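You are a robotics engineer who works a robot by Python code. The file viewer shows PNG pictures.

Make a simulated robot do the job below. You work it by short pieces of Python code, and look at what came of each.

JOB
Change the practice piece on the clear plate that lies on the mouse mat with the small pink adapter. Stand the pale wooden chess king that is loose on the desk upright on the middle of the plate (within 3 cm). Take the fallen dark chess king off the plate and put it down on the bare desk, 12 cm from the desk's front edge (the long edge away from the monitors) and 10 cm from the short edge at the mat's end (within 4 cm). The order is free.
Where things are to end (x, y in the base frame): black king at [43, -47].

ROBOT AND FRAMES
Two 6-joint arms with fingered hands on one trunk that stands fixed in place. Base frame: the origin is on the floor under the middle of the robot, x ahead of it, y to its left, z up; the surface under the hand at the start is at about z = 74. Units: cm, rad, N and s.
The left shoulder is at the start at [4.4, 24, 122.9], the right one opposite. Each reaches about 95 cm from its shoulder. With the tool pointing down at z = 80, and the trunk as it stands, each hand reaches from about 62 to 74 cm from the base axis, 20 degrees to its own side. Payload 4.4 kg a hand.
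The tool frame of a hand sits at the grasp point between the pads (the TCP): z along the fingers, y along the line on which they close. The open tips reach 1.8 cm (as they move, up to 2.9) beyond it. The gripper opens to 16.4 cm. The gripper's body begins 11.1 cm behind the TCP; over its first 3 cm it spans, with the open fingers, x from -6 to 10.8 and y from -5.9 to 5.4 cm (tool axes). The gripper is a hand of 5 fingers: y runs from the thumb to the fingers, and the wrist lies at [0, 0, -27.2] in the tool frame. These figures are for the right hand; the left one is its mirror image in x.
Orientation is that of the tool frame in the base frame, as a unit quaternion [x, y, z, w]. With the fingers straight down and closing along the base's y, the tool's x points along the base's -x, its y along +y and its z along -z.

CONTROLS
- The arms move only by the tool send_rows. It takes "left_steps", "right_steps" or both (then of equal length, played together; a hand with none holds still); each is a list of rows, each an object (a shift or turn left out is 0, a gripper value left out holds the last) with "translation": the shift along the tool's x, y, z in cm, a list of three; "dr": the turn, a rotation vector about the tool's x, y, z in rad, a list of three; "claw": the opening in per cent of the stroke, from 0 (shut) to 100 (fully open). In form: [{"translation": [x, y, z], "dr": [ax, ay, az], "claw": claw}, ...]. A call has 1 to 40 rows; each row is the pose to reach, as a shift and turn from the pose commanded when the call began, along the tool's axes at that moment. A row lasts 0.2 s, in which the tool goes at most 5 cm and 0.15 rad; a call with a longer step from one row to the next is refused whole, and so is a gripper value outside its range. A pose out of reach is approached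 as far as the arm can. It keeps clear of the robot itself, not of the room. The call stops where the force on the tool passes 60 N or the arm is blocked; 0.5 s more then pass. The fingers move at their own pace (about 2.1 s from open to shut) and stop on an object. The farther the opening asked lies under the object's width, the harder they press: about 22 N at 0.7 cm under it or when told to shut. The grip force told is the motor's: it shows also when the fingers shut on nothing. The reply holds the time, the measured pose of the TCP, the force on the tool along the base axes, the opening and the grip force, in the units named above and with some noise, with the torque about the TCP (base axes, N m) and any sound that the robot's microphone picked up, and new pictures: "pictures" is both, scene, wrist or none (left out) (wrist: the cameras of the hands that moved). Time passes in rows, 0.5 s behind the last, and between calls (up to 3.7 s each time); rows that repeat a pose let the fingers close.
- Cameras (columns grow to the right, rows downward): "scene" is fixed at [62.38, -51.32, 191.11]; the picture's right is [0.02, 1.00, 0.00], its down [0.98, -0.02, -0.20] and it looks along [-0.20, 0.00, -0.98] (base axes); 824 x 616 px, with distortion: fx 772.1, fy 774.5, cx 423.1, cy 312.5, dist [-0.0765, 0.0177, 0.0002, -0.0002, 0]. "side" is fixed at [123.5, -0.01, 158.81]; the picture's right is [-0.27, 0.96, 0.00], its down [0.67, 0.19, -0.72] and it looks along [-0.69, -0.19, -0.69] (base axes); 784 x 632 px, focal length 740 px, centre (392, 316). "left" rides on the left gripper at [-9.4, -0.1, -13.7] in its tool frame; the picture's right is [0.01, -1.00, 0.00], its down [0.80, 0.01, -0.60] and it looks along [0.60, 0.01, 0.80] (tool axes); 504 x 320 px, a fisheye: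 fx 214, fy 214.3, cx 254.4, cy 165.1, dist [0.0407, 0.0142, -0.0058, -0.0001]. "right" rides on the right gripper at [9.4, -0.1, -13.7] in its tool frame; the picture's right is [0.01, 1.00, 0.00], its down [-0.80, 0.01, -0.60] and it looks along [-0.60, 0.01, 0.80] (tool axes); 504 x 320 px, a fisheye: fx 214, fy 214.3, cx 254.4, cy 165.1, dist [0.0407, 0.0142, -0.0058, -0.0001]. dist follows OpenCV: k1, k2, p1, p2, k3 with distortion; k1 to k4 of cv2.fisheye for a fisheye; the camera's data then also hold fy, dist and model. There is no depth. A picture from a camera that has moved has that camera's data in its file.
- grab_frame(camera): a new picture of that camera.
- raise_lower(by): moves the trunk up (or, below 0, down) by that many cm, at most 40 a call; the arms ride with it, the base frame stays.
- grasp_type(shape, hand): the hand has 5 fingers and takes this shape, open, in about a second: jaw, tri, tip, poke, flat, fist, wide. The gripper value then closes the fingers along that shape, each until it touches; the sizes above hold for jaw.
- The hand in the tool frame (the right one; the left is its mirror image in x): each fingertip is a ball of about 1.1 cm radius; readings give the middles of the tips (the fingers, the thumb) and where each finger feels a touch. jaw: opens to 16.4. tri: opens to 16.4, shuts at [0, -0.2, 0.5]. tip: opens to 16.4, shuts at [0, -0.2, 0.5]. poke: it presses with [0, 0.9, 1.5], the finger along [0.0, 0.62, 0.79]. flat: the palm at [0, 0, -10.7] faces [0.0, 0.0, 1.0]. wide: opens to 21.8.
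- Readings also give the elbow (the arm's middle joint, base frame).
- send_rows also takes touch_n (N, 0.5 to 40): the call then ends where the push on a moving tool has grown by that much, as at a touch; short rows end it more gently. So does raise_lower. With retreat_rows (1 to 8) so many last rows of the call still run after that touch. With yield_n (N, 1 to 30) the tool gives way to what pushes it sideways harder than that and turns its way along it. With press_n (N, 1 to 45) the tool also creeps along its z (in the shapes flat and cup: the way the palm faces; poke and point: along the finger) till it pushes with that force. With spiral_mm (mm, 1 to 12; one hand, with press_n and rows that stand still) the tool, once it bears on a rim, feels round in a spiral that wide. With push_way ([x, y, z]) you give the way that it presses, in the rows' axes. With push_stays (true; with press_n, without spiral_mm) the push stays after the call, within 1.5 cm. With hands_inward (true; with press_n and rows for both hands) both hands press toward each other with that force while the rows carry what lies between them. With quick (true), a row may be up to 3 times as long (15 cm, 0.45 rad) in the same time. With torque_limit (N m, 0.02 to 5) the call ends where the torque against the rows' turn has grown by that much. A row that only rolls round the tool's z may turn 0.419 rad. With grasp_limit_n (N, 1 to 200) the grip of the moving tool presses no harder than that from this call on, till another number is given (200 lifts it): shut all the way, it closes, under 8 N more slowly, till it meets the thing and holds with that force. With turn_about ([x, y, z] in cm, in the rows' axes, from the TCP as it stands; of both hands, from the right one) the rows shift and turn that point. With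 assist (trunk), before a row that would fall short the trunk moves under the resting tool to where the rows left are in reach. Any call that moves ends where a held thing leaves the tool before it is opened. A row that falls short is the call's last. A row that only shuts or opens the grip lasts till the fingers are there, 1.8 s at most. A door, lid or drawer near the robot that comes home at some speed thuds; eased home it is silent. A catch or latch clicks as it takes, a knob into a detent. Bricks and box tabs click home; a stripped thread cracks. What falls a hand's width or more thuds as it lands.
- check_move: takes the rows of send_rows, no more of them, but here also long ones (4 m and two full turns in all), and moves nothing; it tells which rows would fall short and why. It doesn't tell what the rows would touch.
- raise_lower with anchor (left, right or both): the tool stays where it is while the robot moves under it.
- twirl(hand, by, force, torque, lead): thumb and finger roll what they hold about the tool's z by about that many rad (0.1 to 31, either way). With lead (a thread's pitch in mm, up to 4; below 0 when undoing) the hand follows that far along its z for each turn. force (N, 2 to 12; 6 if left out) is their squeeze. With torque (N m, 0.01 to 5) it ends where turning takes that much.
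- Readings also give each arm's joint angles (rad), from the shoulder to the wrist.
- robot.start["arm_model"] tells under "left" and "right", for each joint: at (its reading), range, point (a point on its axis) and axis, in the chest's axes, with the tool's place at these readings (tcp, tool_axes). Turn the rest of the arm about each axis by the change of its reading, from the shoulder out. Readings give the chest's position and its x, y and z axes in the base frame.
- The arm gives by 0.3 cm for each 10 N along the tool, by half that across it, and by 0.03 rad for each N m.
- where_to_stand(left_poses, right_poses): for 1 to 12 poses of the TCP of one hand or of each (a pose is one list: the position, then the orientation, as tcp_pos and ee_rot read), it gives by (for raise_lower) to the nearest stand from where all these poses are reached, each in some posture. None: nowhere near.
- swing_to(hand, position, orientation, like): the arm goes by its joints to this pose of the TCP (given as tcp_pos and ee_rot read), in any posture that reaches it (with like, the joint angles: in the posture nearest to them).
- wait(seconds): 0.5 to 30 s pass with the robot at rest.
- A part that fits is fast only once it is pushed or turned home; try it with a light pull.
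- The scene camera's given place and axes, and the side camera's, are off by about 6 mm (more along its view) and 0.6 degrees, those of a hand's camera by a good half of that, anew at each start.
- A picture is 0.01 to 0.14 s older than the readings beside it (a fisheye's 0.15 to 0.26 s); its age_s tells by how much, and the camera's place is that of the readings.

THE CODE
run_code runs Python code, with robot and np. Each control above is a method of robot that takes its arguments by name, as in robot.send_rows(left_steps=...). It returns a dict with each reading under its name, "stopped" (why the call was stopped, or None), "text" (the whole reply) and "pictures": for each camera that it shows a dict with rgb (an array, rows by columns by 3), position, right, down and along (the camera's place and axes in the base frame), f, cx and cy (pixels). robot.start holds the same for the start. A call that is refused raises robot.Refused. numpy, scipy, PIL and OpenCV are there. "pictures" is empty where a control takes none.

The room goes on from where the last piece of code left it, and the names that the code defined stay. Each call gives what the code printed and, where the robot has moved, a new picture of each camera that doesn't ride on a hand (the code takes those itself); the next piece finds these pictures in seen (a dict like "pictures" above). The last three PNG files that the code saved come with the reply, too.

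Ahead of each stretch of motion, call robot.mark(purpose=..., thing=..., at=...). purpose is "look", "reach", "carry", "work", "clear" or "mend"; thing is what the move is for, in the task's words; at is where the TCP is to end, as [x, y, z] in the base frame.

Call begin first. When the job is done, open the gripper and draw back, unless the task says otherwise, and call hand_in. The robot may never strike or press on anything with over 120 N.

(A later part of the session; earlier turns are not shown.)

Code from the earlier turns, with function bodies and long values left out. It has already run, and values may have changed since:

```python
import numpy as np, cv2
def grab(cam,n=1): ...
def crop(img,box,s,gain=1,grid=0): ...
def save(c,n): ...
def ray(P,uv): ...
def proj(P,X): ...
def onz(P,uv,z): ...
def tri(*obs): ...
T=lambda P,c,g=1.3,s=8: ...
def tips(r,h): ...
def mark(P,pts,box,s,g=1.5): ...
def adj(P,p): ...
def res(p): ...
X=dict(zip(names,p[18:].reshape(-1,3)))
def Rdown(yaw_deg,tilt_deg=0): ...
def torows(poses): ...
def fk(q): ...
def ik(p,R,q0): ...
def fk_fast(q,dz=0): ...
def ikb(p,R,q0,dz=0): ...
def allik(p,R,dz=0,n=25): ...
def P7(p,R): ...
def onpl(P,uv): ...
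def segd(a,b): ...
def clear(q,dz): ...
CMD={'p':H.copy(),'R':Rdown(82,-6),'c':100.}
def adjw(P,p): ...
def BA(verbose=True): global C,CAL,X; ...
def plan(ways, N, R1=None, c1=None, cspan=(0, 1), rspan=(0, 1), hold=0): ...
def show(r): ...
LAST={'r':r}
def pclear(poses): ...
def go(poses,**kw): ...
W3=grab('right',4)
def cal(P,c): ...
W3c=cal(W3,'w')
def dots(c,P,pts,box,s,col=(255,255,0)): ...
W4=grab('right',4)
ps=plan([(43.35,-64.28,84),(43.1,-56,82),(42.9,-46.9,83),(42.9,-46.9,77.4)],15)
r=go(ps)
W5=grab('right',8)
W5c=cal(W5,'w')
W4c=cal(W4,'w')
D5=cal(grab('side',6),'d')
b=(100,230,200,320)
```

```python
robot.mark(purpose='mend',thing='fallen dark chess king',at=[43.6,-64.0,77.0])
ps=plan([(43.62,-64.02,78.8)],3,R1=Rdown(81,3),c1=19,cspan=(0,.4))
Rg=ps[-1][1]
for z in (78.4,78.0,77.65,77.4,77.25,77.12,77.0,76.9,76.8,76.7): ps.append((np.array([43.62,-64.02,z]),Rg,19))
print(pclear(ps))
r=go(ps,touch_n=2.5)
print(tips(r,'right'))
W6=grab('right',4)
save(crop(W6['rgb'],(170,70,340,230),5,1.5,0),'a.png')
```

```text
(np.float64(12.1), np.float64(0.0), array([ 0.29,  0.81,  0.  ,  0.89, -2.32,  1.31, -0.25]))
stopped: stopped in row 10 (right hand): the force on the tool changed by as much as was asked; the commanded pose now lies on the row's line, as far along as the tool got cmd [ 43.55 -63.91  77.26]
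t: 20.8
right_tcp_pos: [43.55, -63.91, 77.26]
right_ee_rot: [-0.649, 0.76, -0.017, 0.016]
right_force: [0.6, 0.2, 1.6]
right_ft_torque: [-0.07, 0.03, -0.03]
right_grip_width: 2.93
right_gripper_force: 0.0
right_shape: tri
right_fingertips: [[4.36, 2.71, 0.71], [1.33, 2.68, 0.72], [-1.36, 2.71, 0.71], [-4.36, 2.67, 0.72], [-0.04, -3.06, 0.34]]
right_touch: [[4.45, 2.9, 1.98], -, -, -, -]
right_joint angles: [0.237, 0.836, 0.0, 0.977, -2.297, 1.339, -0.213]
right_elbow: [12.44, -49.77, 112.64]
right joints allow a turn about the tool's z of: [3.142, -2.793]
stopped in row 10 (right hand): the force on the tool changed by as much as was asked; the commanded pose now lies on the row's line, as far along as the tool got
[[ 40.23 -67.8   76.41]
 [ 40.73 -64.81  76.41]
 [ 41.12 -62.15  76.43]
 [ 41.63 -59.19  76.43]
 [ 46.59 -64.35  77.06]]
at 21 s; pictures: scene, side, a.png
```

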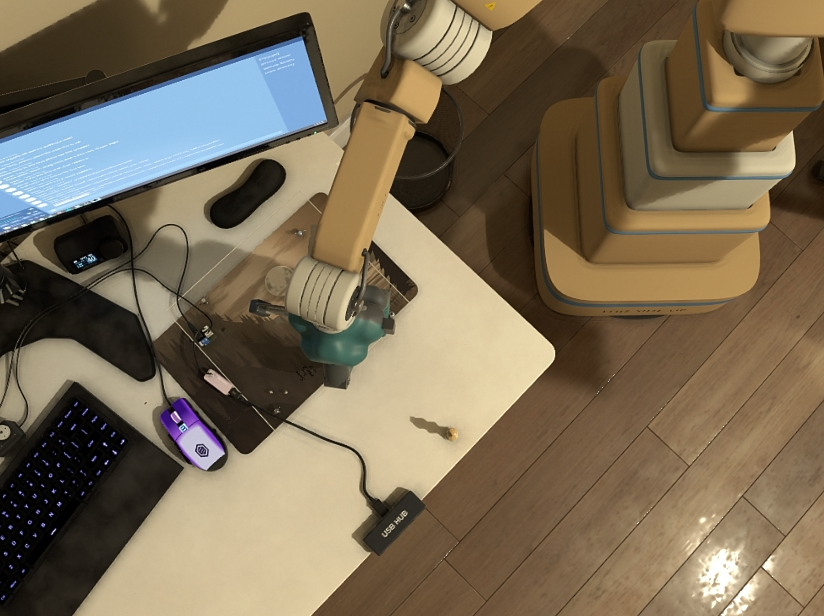

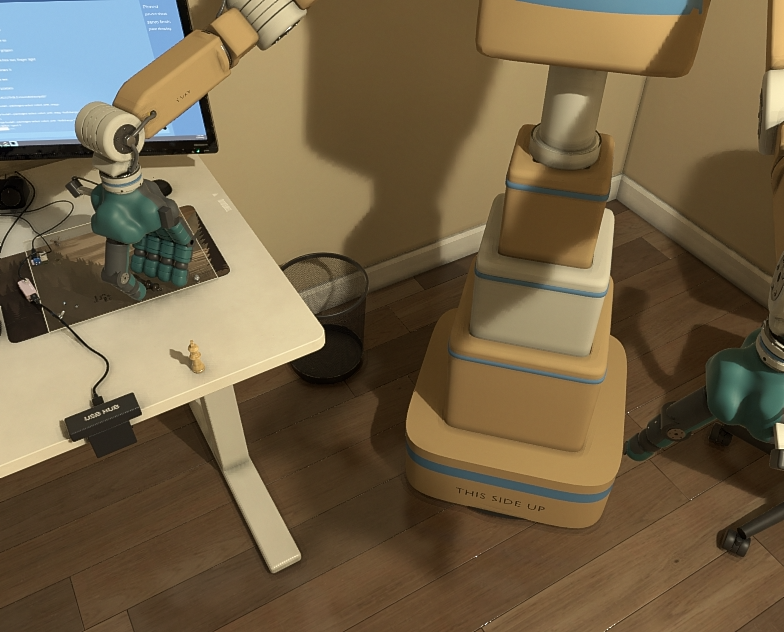

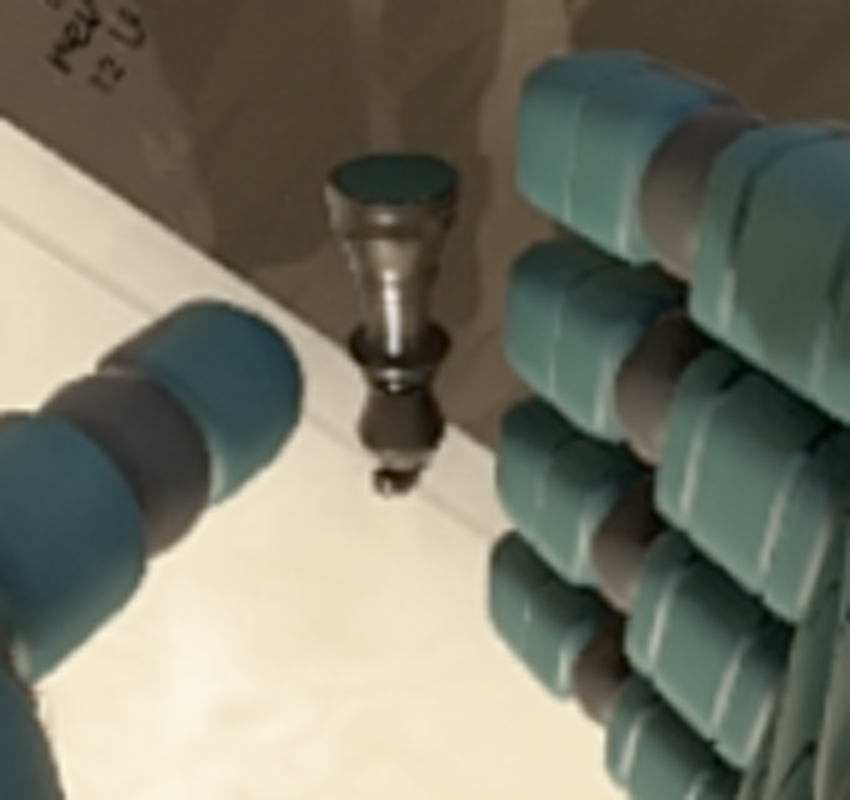

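```python
W6c=cal(W6,'w')
kb,kc,kt=[onz(W6c,uv,z) for uv,z in zip([(248.2,105.3),(249.3,138.5),(249,167)],(76.2,76.05,75.95))]
print(kb,kc,kt); ax=(kt-kb)/np.linalg.norm(kt-kb); yawk=np.degrees(np.arctan2(ax[1],ax[0])); print(yawk)
g=kb+ax*1.05; Rg=Rdown(yawk,0)
G=g-Rg.apply([0,-0.2,0]); print(G)
p0=CMD['p']
ps=[(np.array([p0[0],p0[1],77.45]),Rdown(81,2),19),
    (np.array([*(p0[:2]*.65+G[:2]*.35),77.55]),Rdown(yawk,1),19),
    (np.array([*(p0[:2]*.2+G[:2]*.8),77.55]),Rg,19),
    (np.array([*G[:2],77.4]),Rg,19),
    (np.array([*G[:2],77.15]),Rg,15),
    (np.array([*G[:2],77.02]),Rg,15),
    (np.array([*G[:2],77.02]),Rg,0),(np.array([*G[:2],77.02]),Rg,0),(np.array([*G[:2],77.02]),Rg,0)]
print(pclear(ps))
r=go(ps,grasp_limit_n=7)
print(tips(r,'right'))
W7=grab('right',4)
save(crop(W7['rgb'],(170,70,340,230),5,1.5,0),'a.png')
```

```text
[ 43.21 -66.97  76.2 ] [ 43.58 -64.03  76.05] [ 44.08 -61.04  75.95]
81.64352306930668
[ 43.16 -65.9   76.16]
(np.float64(13.1), np.float64(0.0), array([ 0.37,  0.82,  0.  ,  0.73, -2.34,  1.33, -0.35]))
stopped: None cmd [ 43.16 -65.9   77.02]
t: 23.5
right_tcp_pos: [42.87, -66.02, 77.06]
right_ee_rot: [-0.654, 0.757, -0.004, 0.001]
right_force: [-0.6, -0.5, 3.5]
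right_mean force: [-1.3, 0.13, 2.86]
right_ft_torque: [0.11, 0.04, 0.05]
right_grip_width: 1.11
right_gripper_force: 0.1
right_shape: tri
right_fingertips: [[4.27, 1.42, 0.78], [1.37, 1.4, 0.69], [-1.42, 1.38, 0.66], [-4.32, 1.43, 0.68], [0.0, -2.38, 0.33]]
right_touch: [-, [1.37, 0.47, 0.86], [-1.66, 0.82, 1.31], [-4.47, 1.51, 2.01], [0.28, -1.15, 0.79]]
right_joint angles: [0.309, 0.841, 0.0, 0.834, -2.309, 1.346, -0.305]
right_elbow: [14.78, -49.96, 113.8]
right joints allow a turn about the tool's z of: [3.316, -2.618]
[[ 40.85 -70.04  76.29]
 [ 41.29 -67.18  76.36]
 [ 41.72 -64.42  76.38]
 [ 42.09 -61.54  76.35]
 [ 45.23 -66.37  76.75]]
at 24 s; pictures: scene, side, a.png
```

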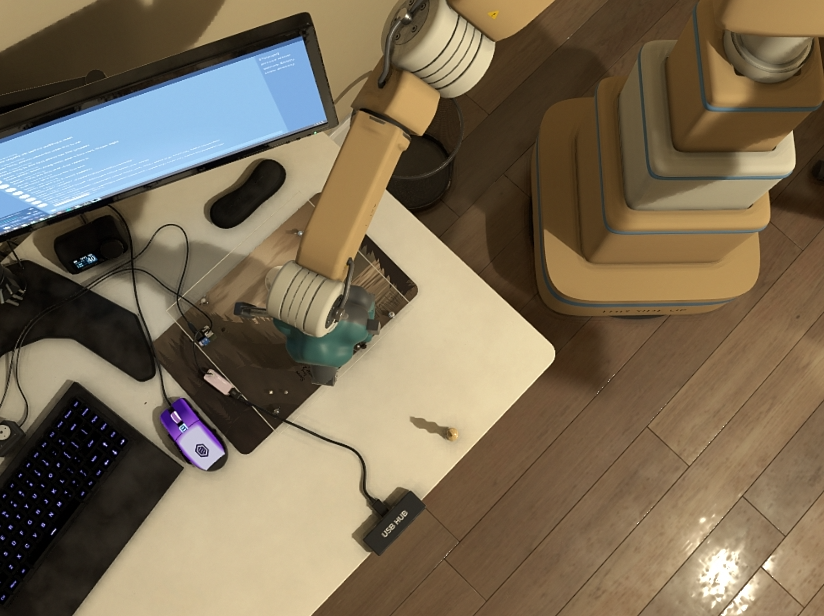

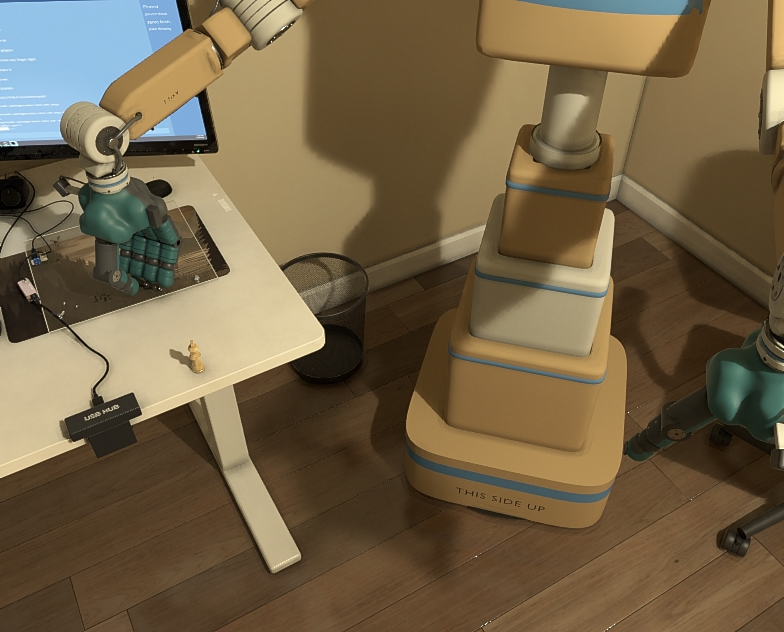

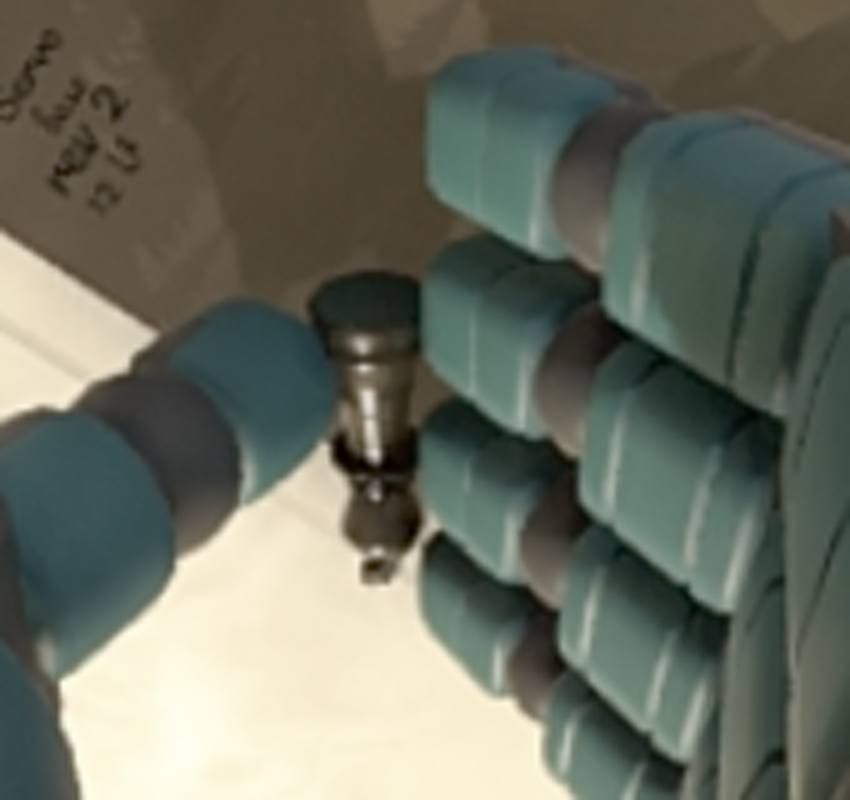

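```python
r=robot.wait(seconds=0.8); show(r); LAST['r']=r
W8=grab('right',4)
b=(215,100,285,200)
save(np.hstack([crop(W7['rgb'],b,7,1.8,10),crop(W8['rgb'],b,7,1.8,10)]),'a.png')
```

```text
t: 24.5
right_tcp_pos: [42.92, -66.03, 77.04]
right_ee_rot: [-0.654, 0.757, -0.005, 0.001]
right_force: [-1.7, -0.5, 2.9]
right_mean force: [-1.22, 0.2, 2.6]
right_ft_torque: [0.02, -0.04, 0.0]
right_grip_width: 1.0
right_gripper_force: 6.8
right_shape: tri
right_fingertips: [[4.3, 1.25, 0.66], [1.41, 1.34, 0.69], [-1.44, 1.3, 0.75], [-4.22, 1.3, 0.7], [0.0, -2.38, 0.33]]
right_touch: [-, [1.35, 0.37, 0.84], [-1.56, 0.44, 0.94], [-4.67, 1.48, 2.02], [0.22, -1.49, 0.91]]
right_joint angles: [0.307, 0.841, 0.0, 0.84, -2.311, 1.344, -0.302]
right_elbow: [14.91, -49.88, 113.63]
at 24 s; pictures: scene, side, a.png
```

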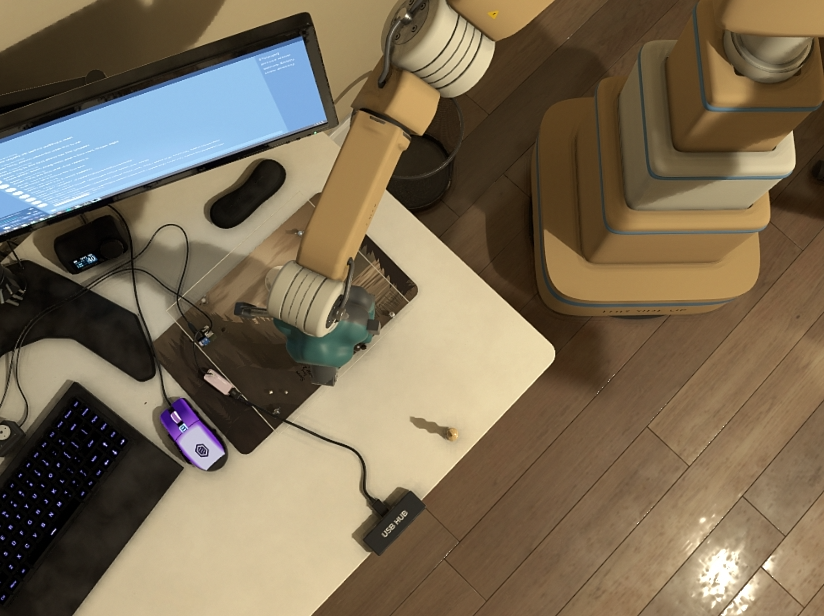

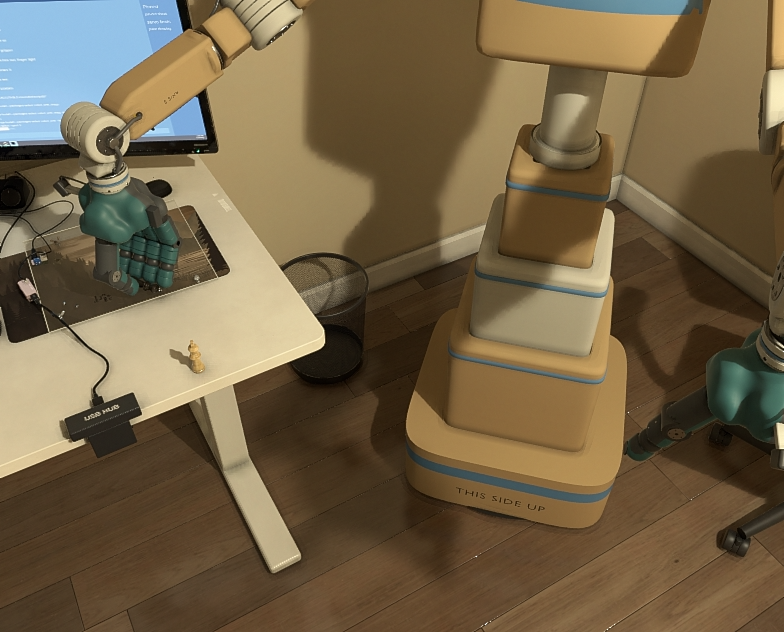

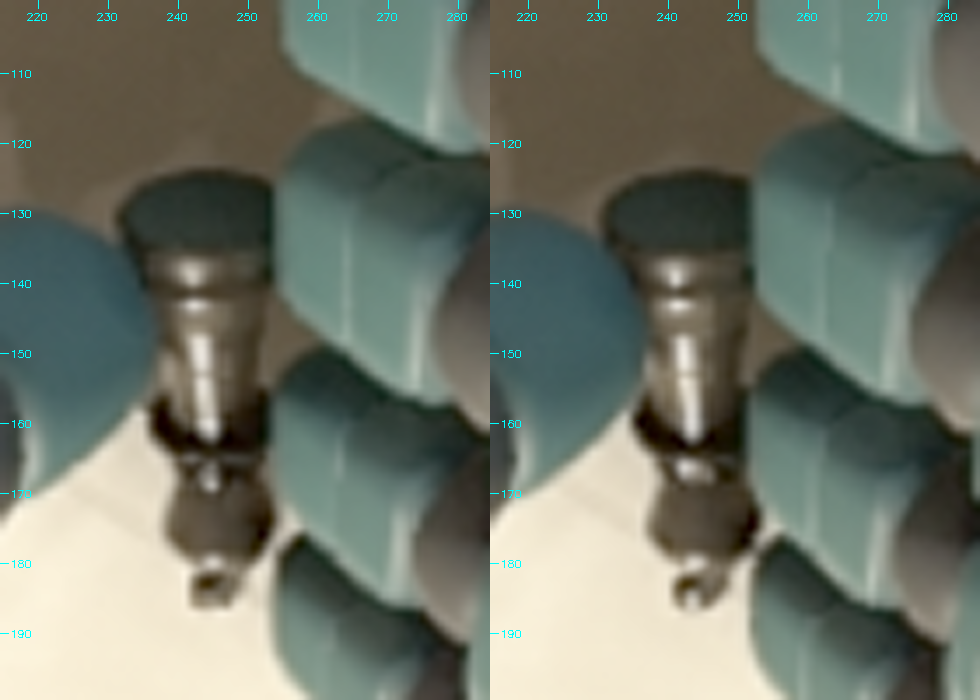

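```python
robot.mark(purpose='carry',thing='dark chess king',at=[42.5,-47.9,76.1])
p0=CMD['p']
ps=plan([(p0[0],p0[1],82.5),(42.8,-58,80.5),(42.5,-47.9,81.5),(42.5,-47.9,77.0)],18)
print(np.array([p for p,_,_ in ps]))
r=go(ps)
W9=grab('right',4)
save(crop(W9['rgb'],(170,70,340,230),5,1.5,0),'a.png')
```

```text
[[ 43.16 -65.9   77.18]
 [ 43.16 -65.85  77.67]
 [ 43.15 -65.64  78.43]
 [ 43.12 -65.04  79.31]
 [ 43.08 -63.94  80.04]
 [ 43.02 -62.47  80.5 ]
 [ 42.95 -60.79  80.75]
 [ 42.88 -58.98  80.83]
 [ 42.81 -57.11  80.81]
 [ 42.74 -55.24  80.68]
 [ 42.68 -53.45  80.45]
 [ 42.62 -51.78  80.12]
 [ 42.58 -50.31  79.67]
 [ 42.54 -49.12  79.08]
 [ 42.51 -48.34  78.35]
 [ 42.5  -47.99  77.64]
 [ 42.5  -47.91  77.16]
 [ 42.5  -47.9   77.  ]]
stopped: stopped in row 5 (right hand): the held thing left the tool; the commanded pose is now the measured one cmd [ 42.98 -65.47  78.62]
t: 25.8
right_tcp_pos: [42.98, -65.47, 78.62]
right_ee_rot: [-0.654, 0.757, -0.005, 0.001]
right_force: [-0.6, 0.9, 0.5]
right_ft_torque: [-0.01, 0.01, 0.04]
right_grip_width: 0.0
right_gripper_force: 0.1
right_shape: tri
right_fingertips: [[4.34, 0.66, 0.51], [1.37, 0.69, 0.57], [-1.38, 0.7, 0.63], [-4.28, 0.76, 0.62], [-0.02, -1.68, 0.24]]
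right_joint angles: [0.276, 0.862, 0.0, 0.927, -2.295, 1.384, -0.257]
right_elbow: [13.62, -50.81, 114.05]
right joints allow a turn about the tool's z of: [3.142, -2.618]
stopped in row 5 (right hand): the held thing left the tool; the commanded pose is now the measured one
at 26 s; pictures: scene, side, a.png
```

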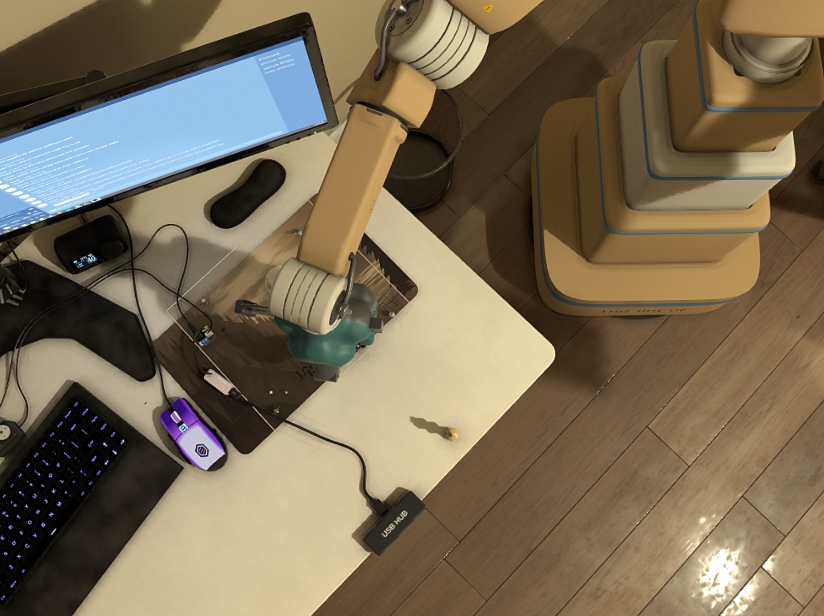

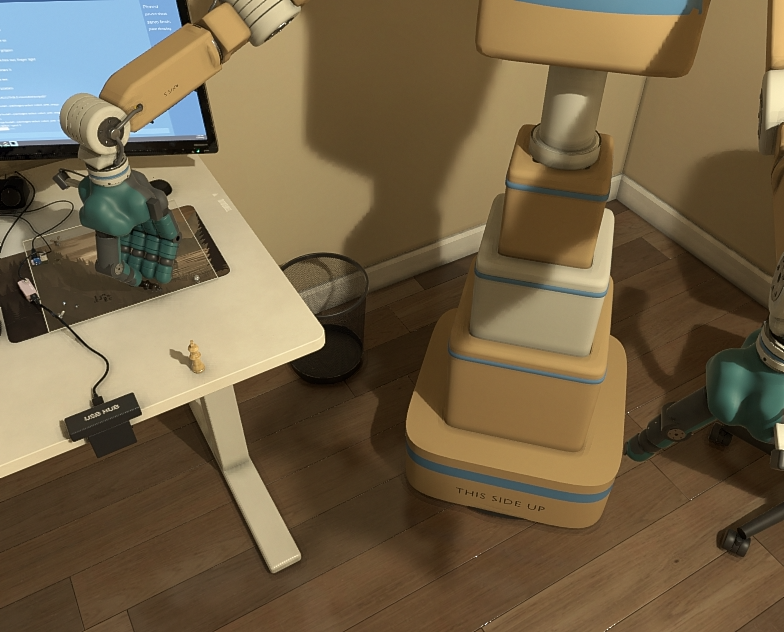

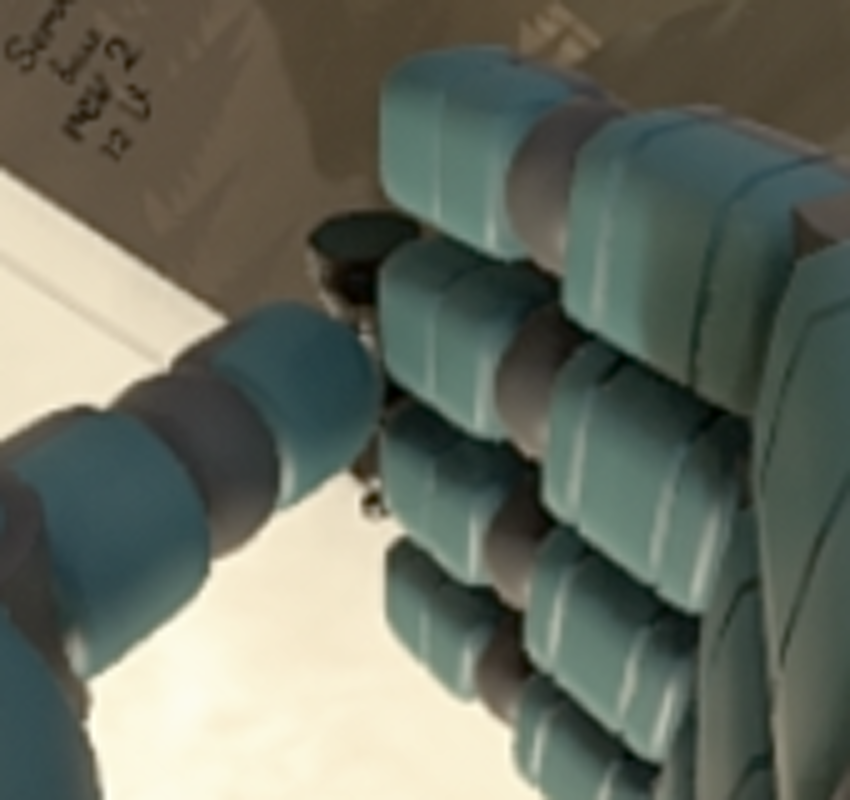

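```python
W9=grab('right',8); W9c=cal(W9,'w')
b=(215,95,285,195)
save(crop(W9['rgb'],b,9,1.8,10),'a.png')
print([onz(W9c,uv,z) for uv,z in zip([(242.7,117.5),(245,170)],(76.2,75.95))])
W8c=cal(W8,'w'); print([onz(W8c,uv,z) for uv,z in zip([(242.7,129.5),(243.5,184)],(76.2,75.95))])
Sn=cal(grab('scene',6),'s'); Dn=cal(grab('side',6),'d')
# plate still in place?
for k in 'ABCD': print(k,proj(Sn,X[k]),proj(Dn,X[k]))
save(np.hstack([crop(Dn['rgb'],(110,230,230,320),8,1.7,10)]),'b.png')
```

```text
[array([ 43.45, -67.11,  76.2 ]), array([ 44.15, -61.38,  75.95])]
[array([ 43.47, -67.16,  76.2 ]), array([ 44.35, -61.29,  75.95])]
A [298.21 189.99] [173.19 199.  ]
B [413.41 306.11] [217.72 277.25]
C [277.65 434.2 ] [ 48.79 332.4 ]
D [165.43 310.56] [ 22.4  241.77]
at 26 s; pictures: a.png, b.png
```

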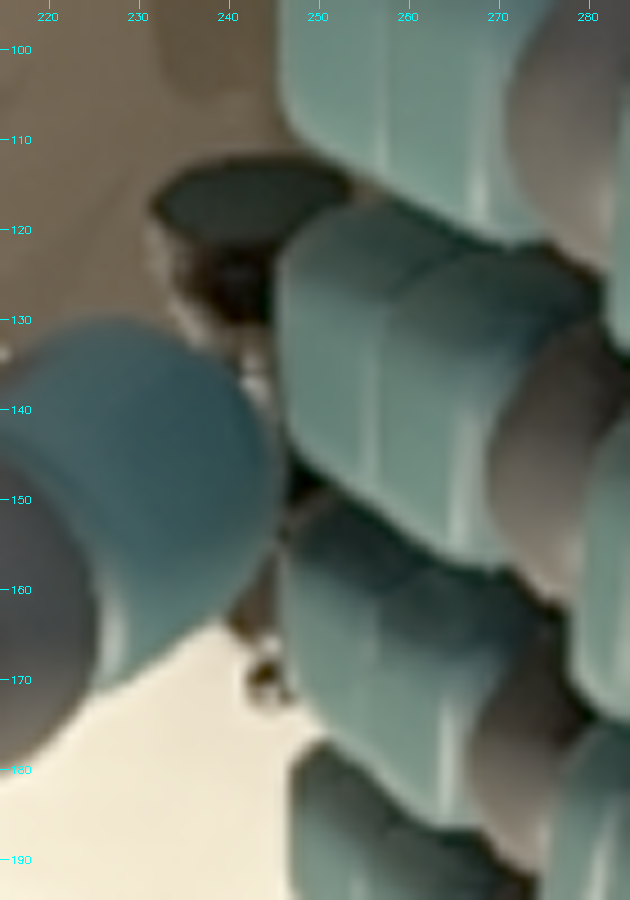

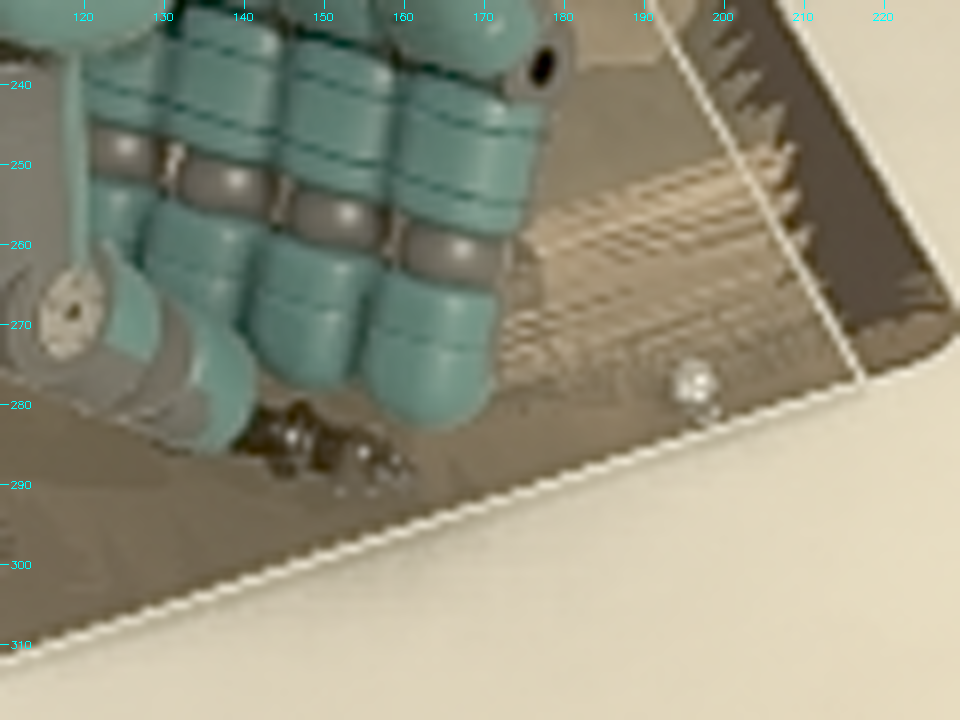

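```python
robot.mark(purpose='mend',thing='fallen dark chess king',at=[43.2,-66.2,77.1])
kb=np.array([43.45,-67.11,76.2]); kt=np.array([44.15,-61.38,75.95]); ax=(kt-kb)/np.linalg.norm(kt-kb); yawk=83
Rg=Rdown(yawk,-0.5); G=kb+ax*0.85-Rg.apply([0,-0.35,0]); print(G)
p0=CMD['p']
ps=[(np.array([*(p0[:2]*.7+G[:2]*.3),78.65]),Rg,18),
    (np.array([*(p0[:2]*.2+G[:2]*.8),78.55]),Rg,18),
    (np.array([*G[:2],78.1]),Rg,18),
    (np.array([*G[:2],77.55]),Rg,18),
    (np.array([*G[:2],77.22]),Rg,18),
    (np.array([*G[:2],77.12]),Rg,11)]
ps+=[(ps[-1][0],Rg,0)]*4
r=go(ps,grasp_limit_n=2)
print(tips(r,'right'))
W10=grab('right',4)
save(crop(W10['rgb'],(170,70,340,230),5,1.5,0),'a.png')
```

```text
[ 43.21 -66.22  76.17]
stopped: None cmd [ 43.21 -66.22  77.12]
t: 33.0
right_tcp_pos: [43.4, -66.16, 77.1]
right_ee_rot: [-0.663, 0.749, 0.003, -0.004]
right_force: [0.0, -0.1, 1.4]
right_mean force: [0.46, -0.62, 1.31]
right_ft_torque: [0.0, -0.01, -0.03]
right_grip_width: 1.95
right_gripper_force: 2.6
right_shape: tri
right_fingertips: [[4.29, 2.02, 0.56], [1.39, 2.0, 0.57], [-1.33, 1.98, 0.57], [-4.31, 1.94, 0.58], [-0.03, -2.35, 0.26]]
right_touch: [-, -, -, -, [-0.3, -2.54, 2.04]]
right_joint angles: [0.344, 0.836, 0.0, 0.784, -2.325, 1.351, -0.349]
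right_elbow: [15.97, -49.79, 113.83]
right joints allow a turn about the tool's z of: [3.316, -2.618]
[[ 40.87 -70.17  76.57]
 [ 41.24 -67.3   76.55]
 [ 41.59 -64.6   76.55]
 [ 41.99 -61.65  76.53]
 [ 45.73 -66.42  76.82]]
at 34 s; pictures: scene, side, a.png
```

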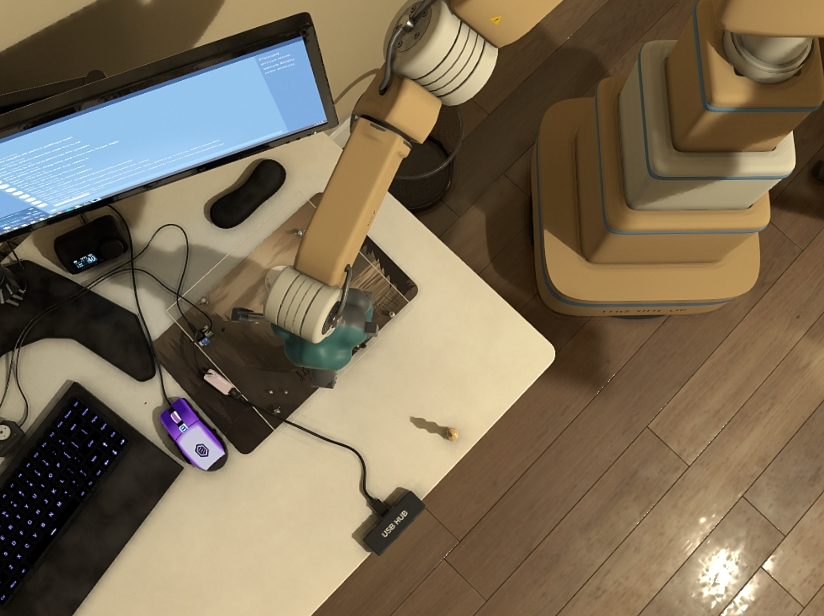

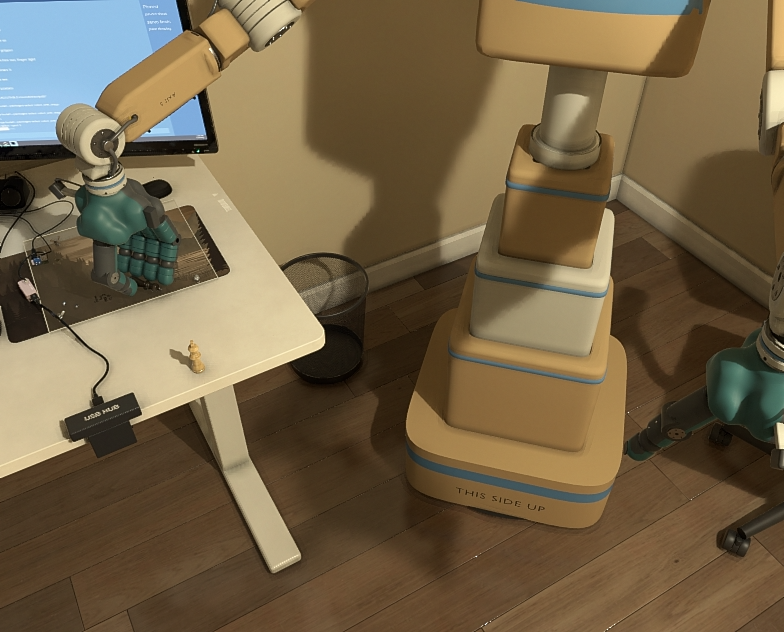

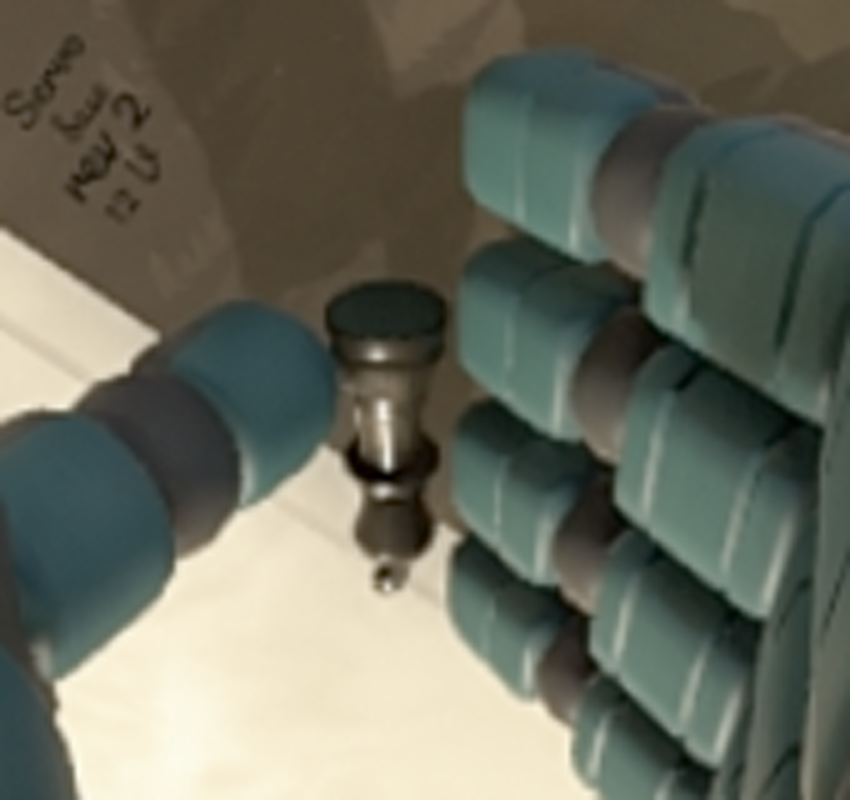

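```python
p=CMD['p']+[0,0,0.13]; Rg=Rdown(83,0.7)
r=go([(p,Rg,0),(p,Rg,0)],grasp_limit_n=3)
print(tips(r,'right'))
W11=grab('right',4)
b=(215,100,285,200)
save(np.hstack([crop(W10['rgb'],b,7,1.8,10),crop(W11['rgb'],b,7,1.8,10)]),'a.png')
```

```text
stopped: None cmd [ 43.21 -66.22  77.25]
t: 37.1
right_tcp_pos: [43.32, -66.27, 77.37]
right_ee_rot: [-0.662, 0.749, -0.003, 0.002]
right_force: [-0.4, 1.1, 0.9]
right_ft_torque: [-0.01, 0.0, 0.02]
right_grip_width: 1.35
right_gripper_force: 0.1
right_shape: tri
right_fingertips: [[4.34, 1.64, 0.68], [1.39, 1.55, 0.71], [-1.39, 1.56, 0.71], [-4.31, 1.58, 0.69], [0.02, -2.3, 0.33]]
right_touch: [-, [0.99, 0.76, 0.9], [-1.75, 0.68, 0.88], -, [0.35, -0.97, 0.76]]
right_joint angles: [0.323, 0.843, 0.0, 0.812, -2.307, 1.342, -0.342]
right_elbow: [15.23, -50.11, 113.85]
right joints allow a turn about the tool's z of: [3.316, -2.618]
[[ 41.16 -70.38  76.68]
 [ 41.62 -67.46  76.65]
 [ 41.95 -64.7   76.65]
 [ 42.29 -61.8   76.66]
 [ 45.6  -66.57  77.06]]
at 37 s; pictures: scene, side, a.png
```

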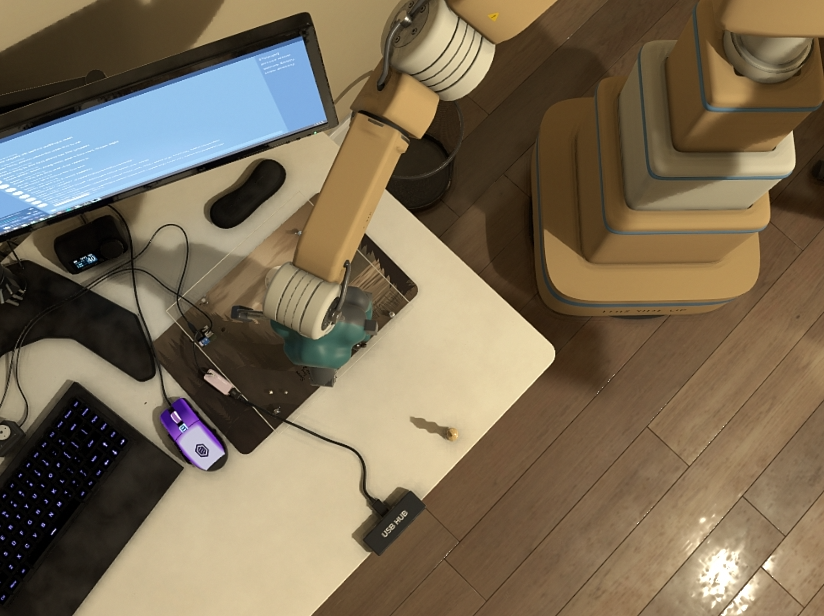

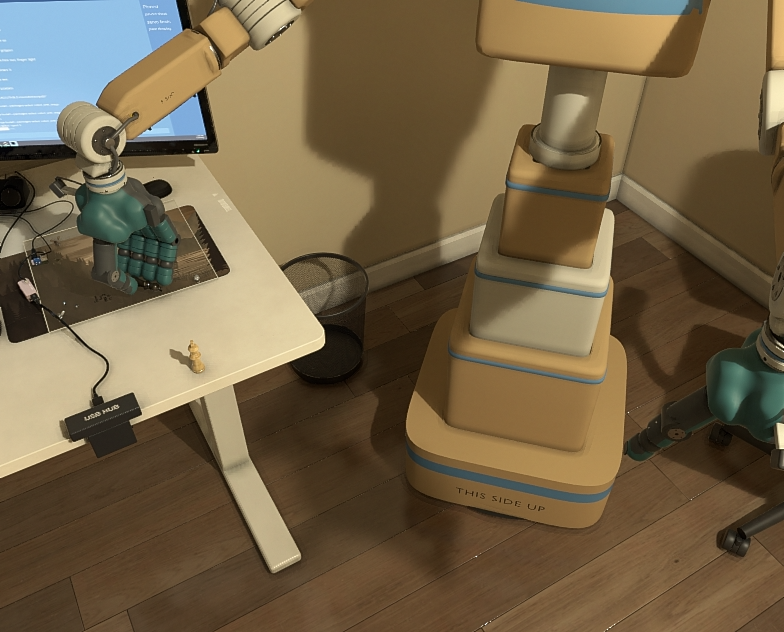

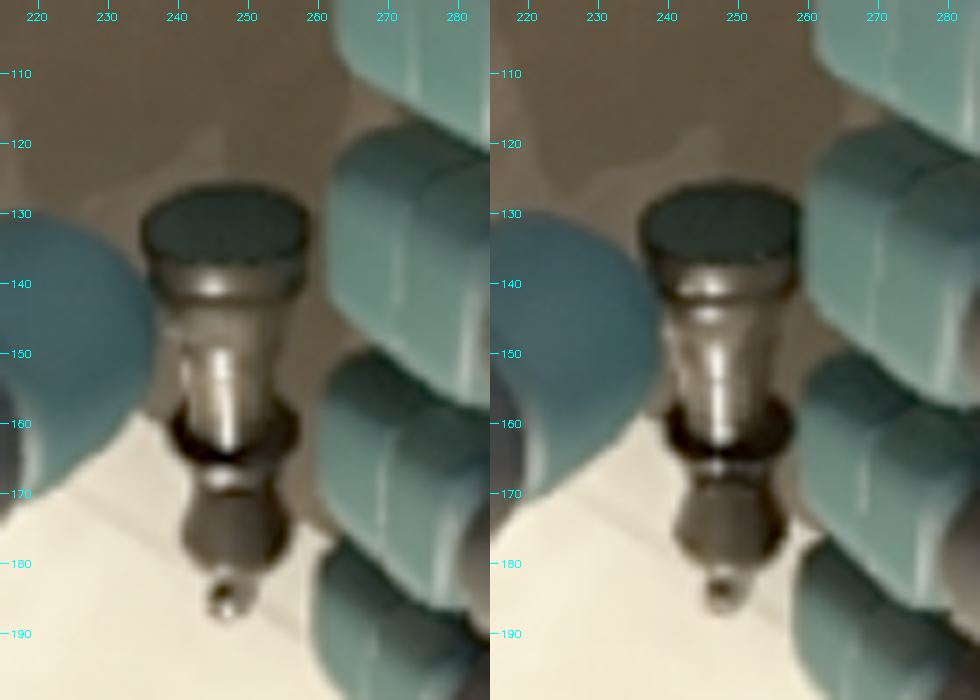

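```python
r=robot.wait(seconds=0.6); show(r); LAST['r']=r
W12=grab('right',4)
p0=CMD['p'].copy()
r=go([(p0+[0,0,d],CMD['R'],0) for d in (0.08,0.2,0.32,0.4)])
W13=grab('right',4)
b=(215,100,285,200)
save(np.hstack([crop(W12['rgb'],b,7,1.8,10),crop(W13['rgb'],b,7,1.8,10)]),'a.png')
```

```text
t: 37.7
right_tcp_pos: [43.28, -66.28, 77.42]
right_ee_rot: [-0.662, 0.749, -0.003, 0.002]
right_force: [-0.7, 0.2, 1.6]
right_mean force: [-0.36, 0.11, 1.06]
right_ft_torque: [-0.01, 0.01, -0.02]
right_grip_width: 1.04
right_gripper_force: 0.1
right_shape: tri
right_fingertips: [[4.34, 1.48, 0.79], [1.4, 1.47, 0.69], [-1.43, 1.39, 0.77], [-4.3, 1.48, 0.7], [0.02, -2.31, 0.25]]
right_touch: [-, [1.06, 0.52, 1.02], [-1.79, 0.6, 1.11], -, [0.32, -1.26, 0.88]]
right_joint angles: [0.323, 0.843, 0.0, 0.812, -2.307, 1.344, -0.342]
right_elbow: [15.23, -50.11, 113.85]
stopped: None cmd [ 43.21 -66.22  77.65]
t: 39.1
right_tcp_pos: [43.3, -66.13, 77.74]
right_ee_rot: [-0.662, 0.749, -0.003, 0.002]
right_force: [0.1, 0.4, 0.7]
right_ft_torque: [-0.03, 0.0, -0.01]
right_grip_width: 1.04
right_gripper_force: 3.4
right_shape: tri
right_fingertips: [[4.27, 1.18, 0.61], [1.33, 1.15, 0.61], [-1.35, 1.24, 0.59], [-4.32, 1.27, 0.59], [0.01, -2.17, 0.34]]
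right_touch: [-, [1.03, 0.38, 1.15], -, -, [0.25, -1.21, 1.0]]
right_joint angles: [0.318, 0.85, 0.0, 0.829, -2.302, 1.353, -0.335]
right_elbow: [15.03, -50.0, 114.28]
right joints allow a turn about the tool's z of: [3.316, -2.618]
at 39 s; pictures: scene, side, a.png
```

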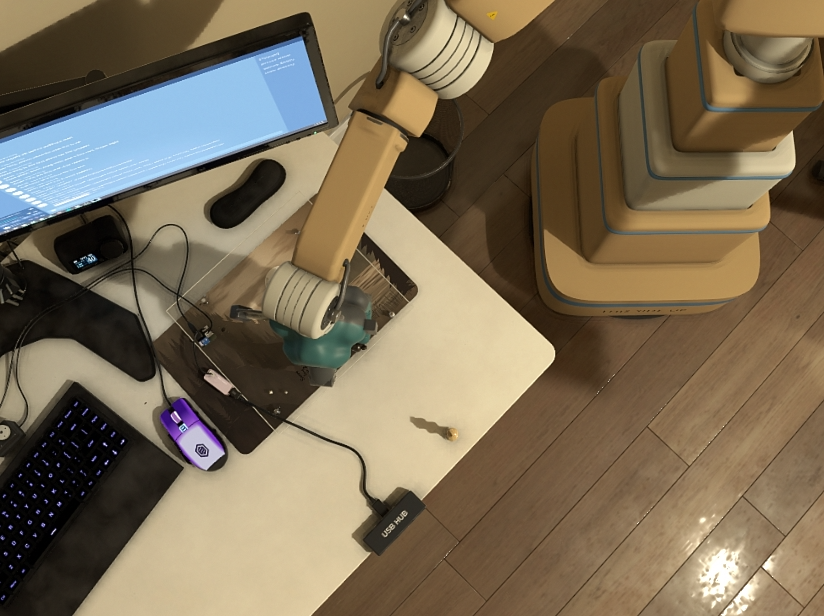

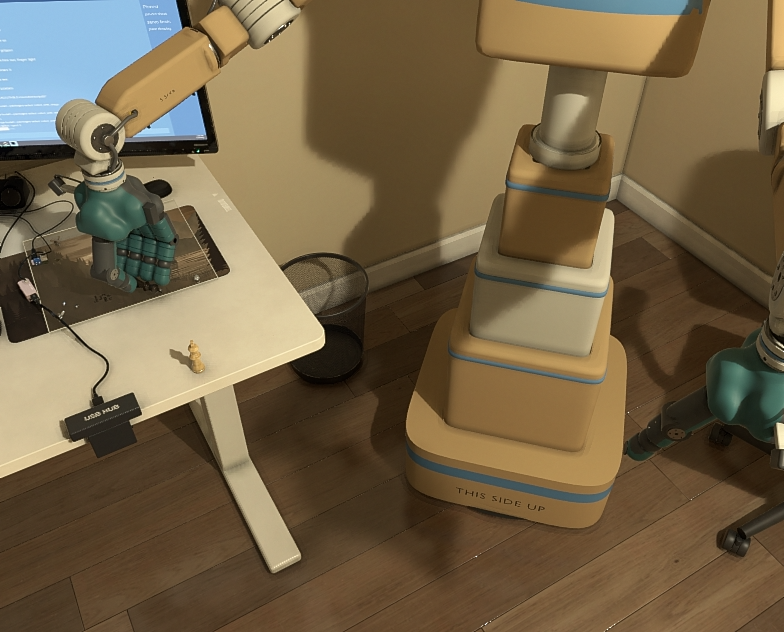

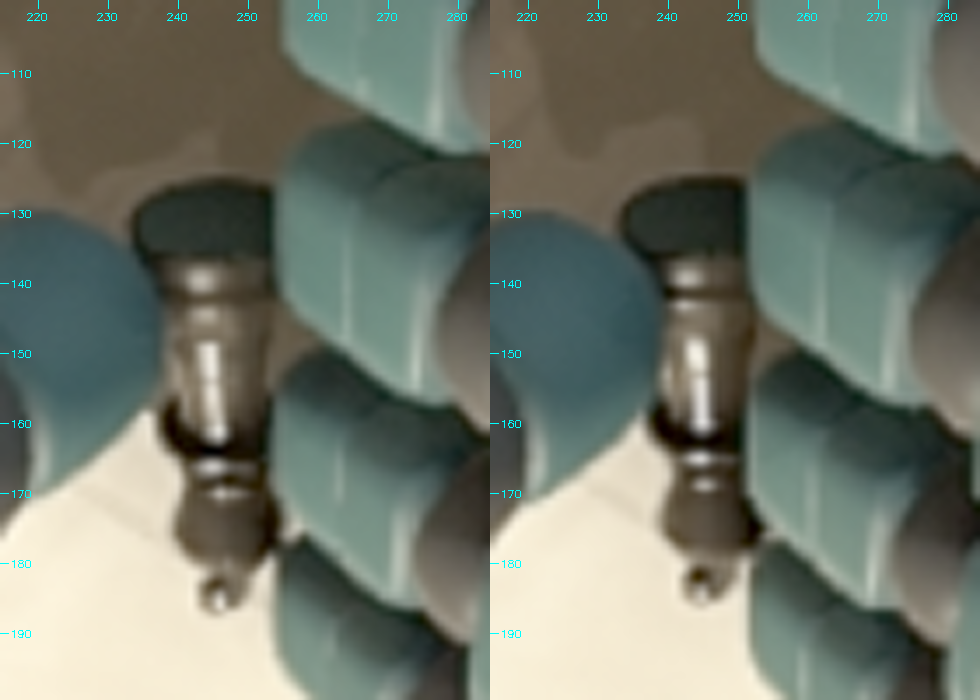

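```python
r=robot.wait(seconds=1.0); show(r); LAST['r']=r
W14=grab('right',4)
b=(215,100,285,200)
save(np.hstack([crop(W13['rgb'],b,7,1.8,10),crop(W14['rgb'],b,7,1.8,10)]),'a.png')
```

```text
t: 40.1
right_tcp_pos: [43.29, -66.14, 77.74]
right_ee_rot: [-0.662, 0.749, -0.003, 0.002]
right_force: [-0.5, 0.6, 0.2]
right_mean force: [0.28, -0.17, 0.43]
right_ft_torque: [0.02, 0.0, 0.0]
right_grip_width: 1.04
right_gripper_force: 3.1
right_shape: tri
right_fingertips: [[4.27, 1.18, 0.61], [1.33, 1.15, 0.61], [-1.35, 1.24, 0.59], [-4.32, 1.27, 0.59], [0.01, -2.17, 0.34]]
right_touch: [-, [0.99, 0.42, 1.06], -, -, [0.29, -1.05, 0.93]]
right_joint angles: [0.318, 0.85, 0.0, 0.827, -2.302, 1.353, -0.335]
right_elbow: [15.03, -50.0, 114.28]
at 40 s; pictures: scene, side, a.png
```

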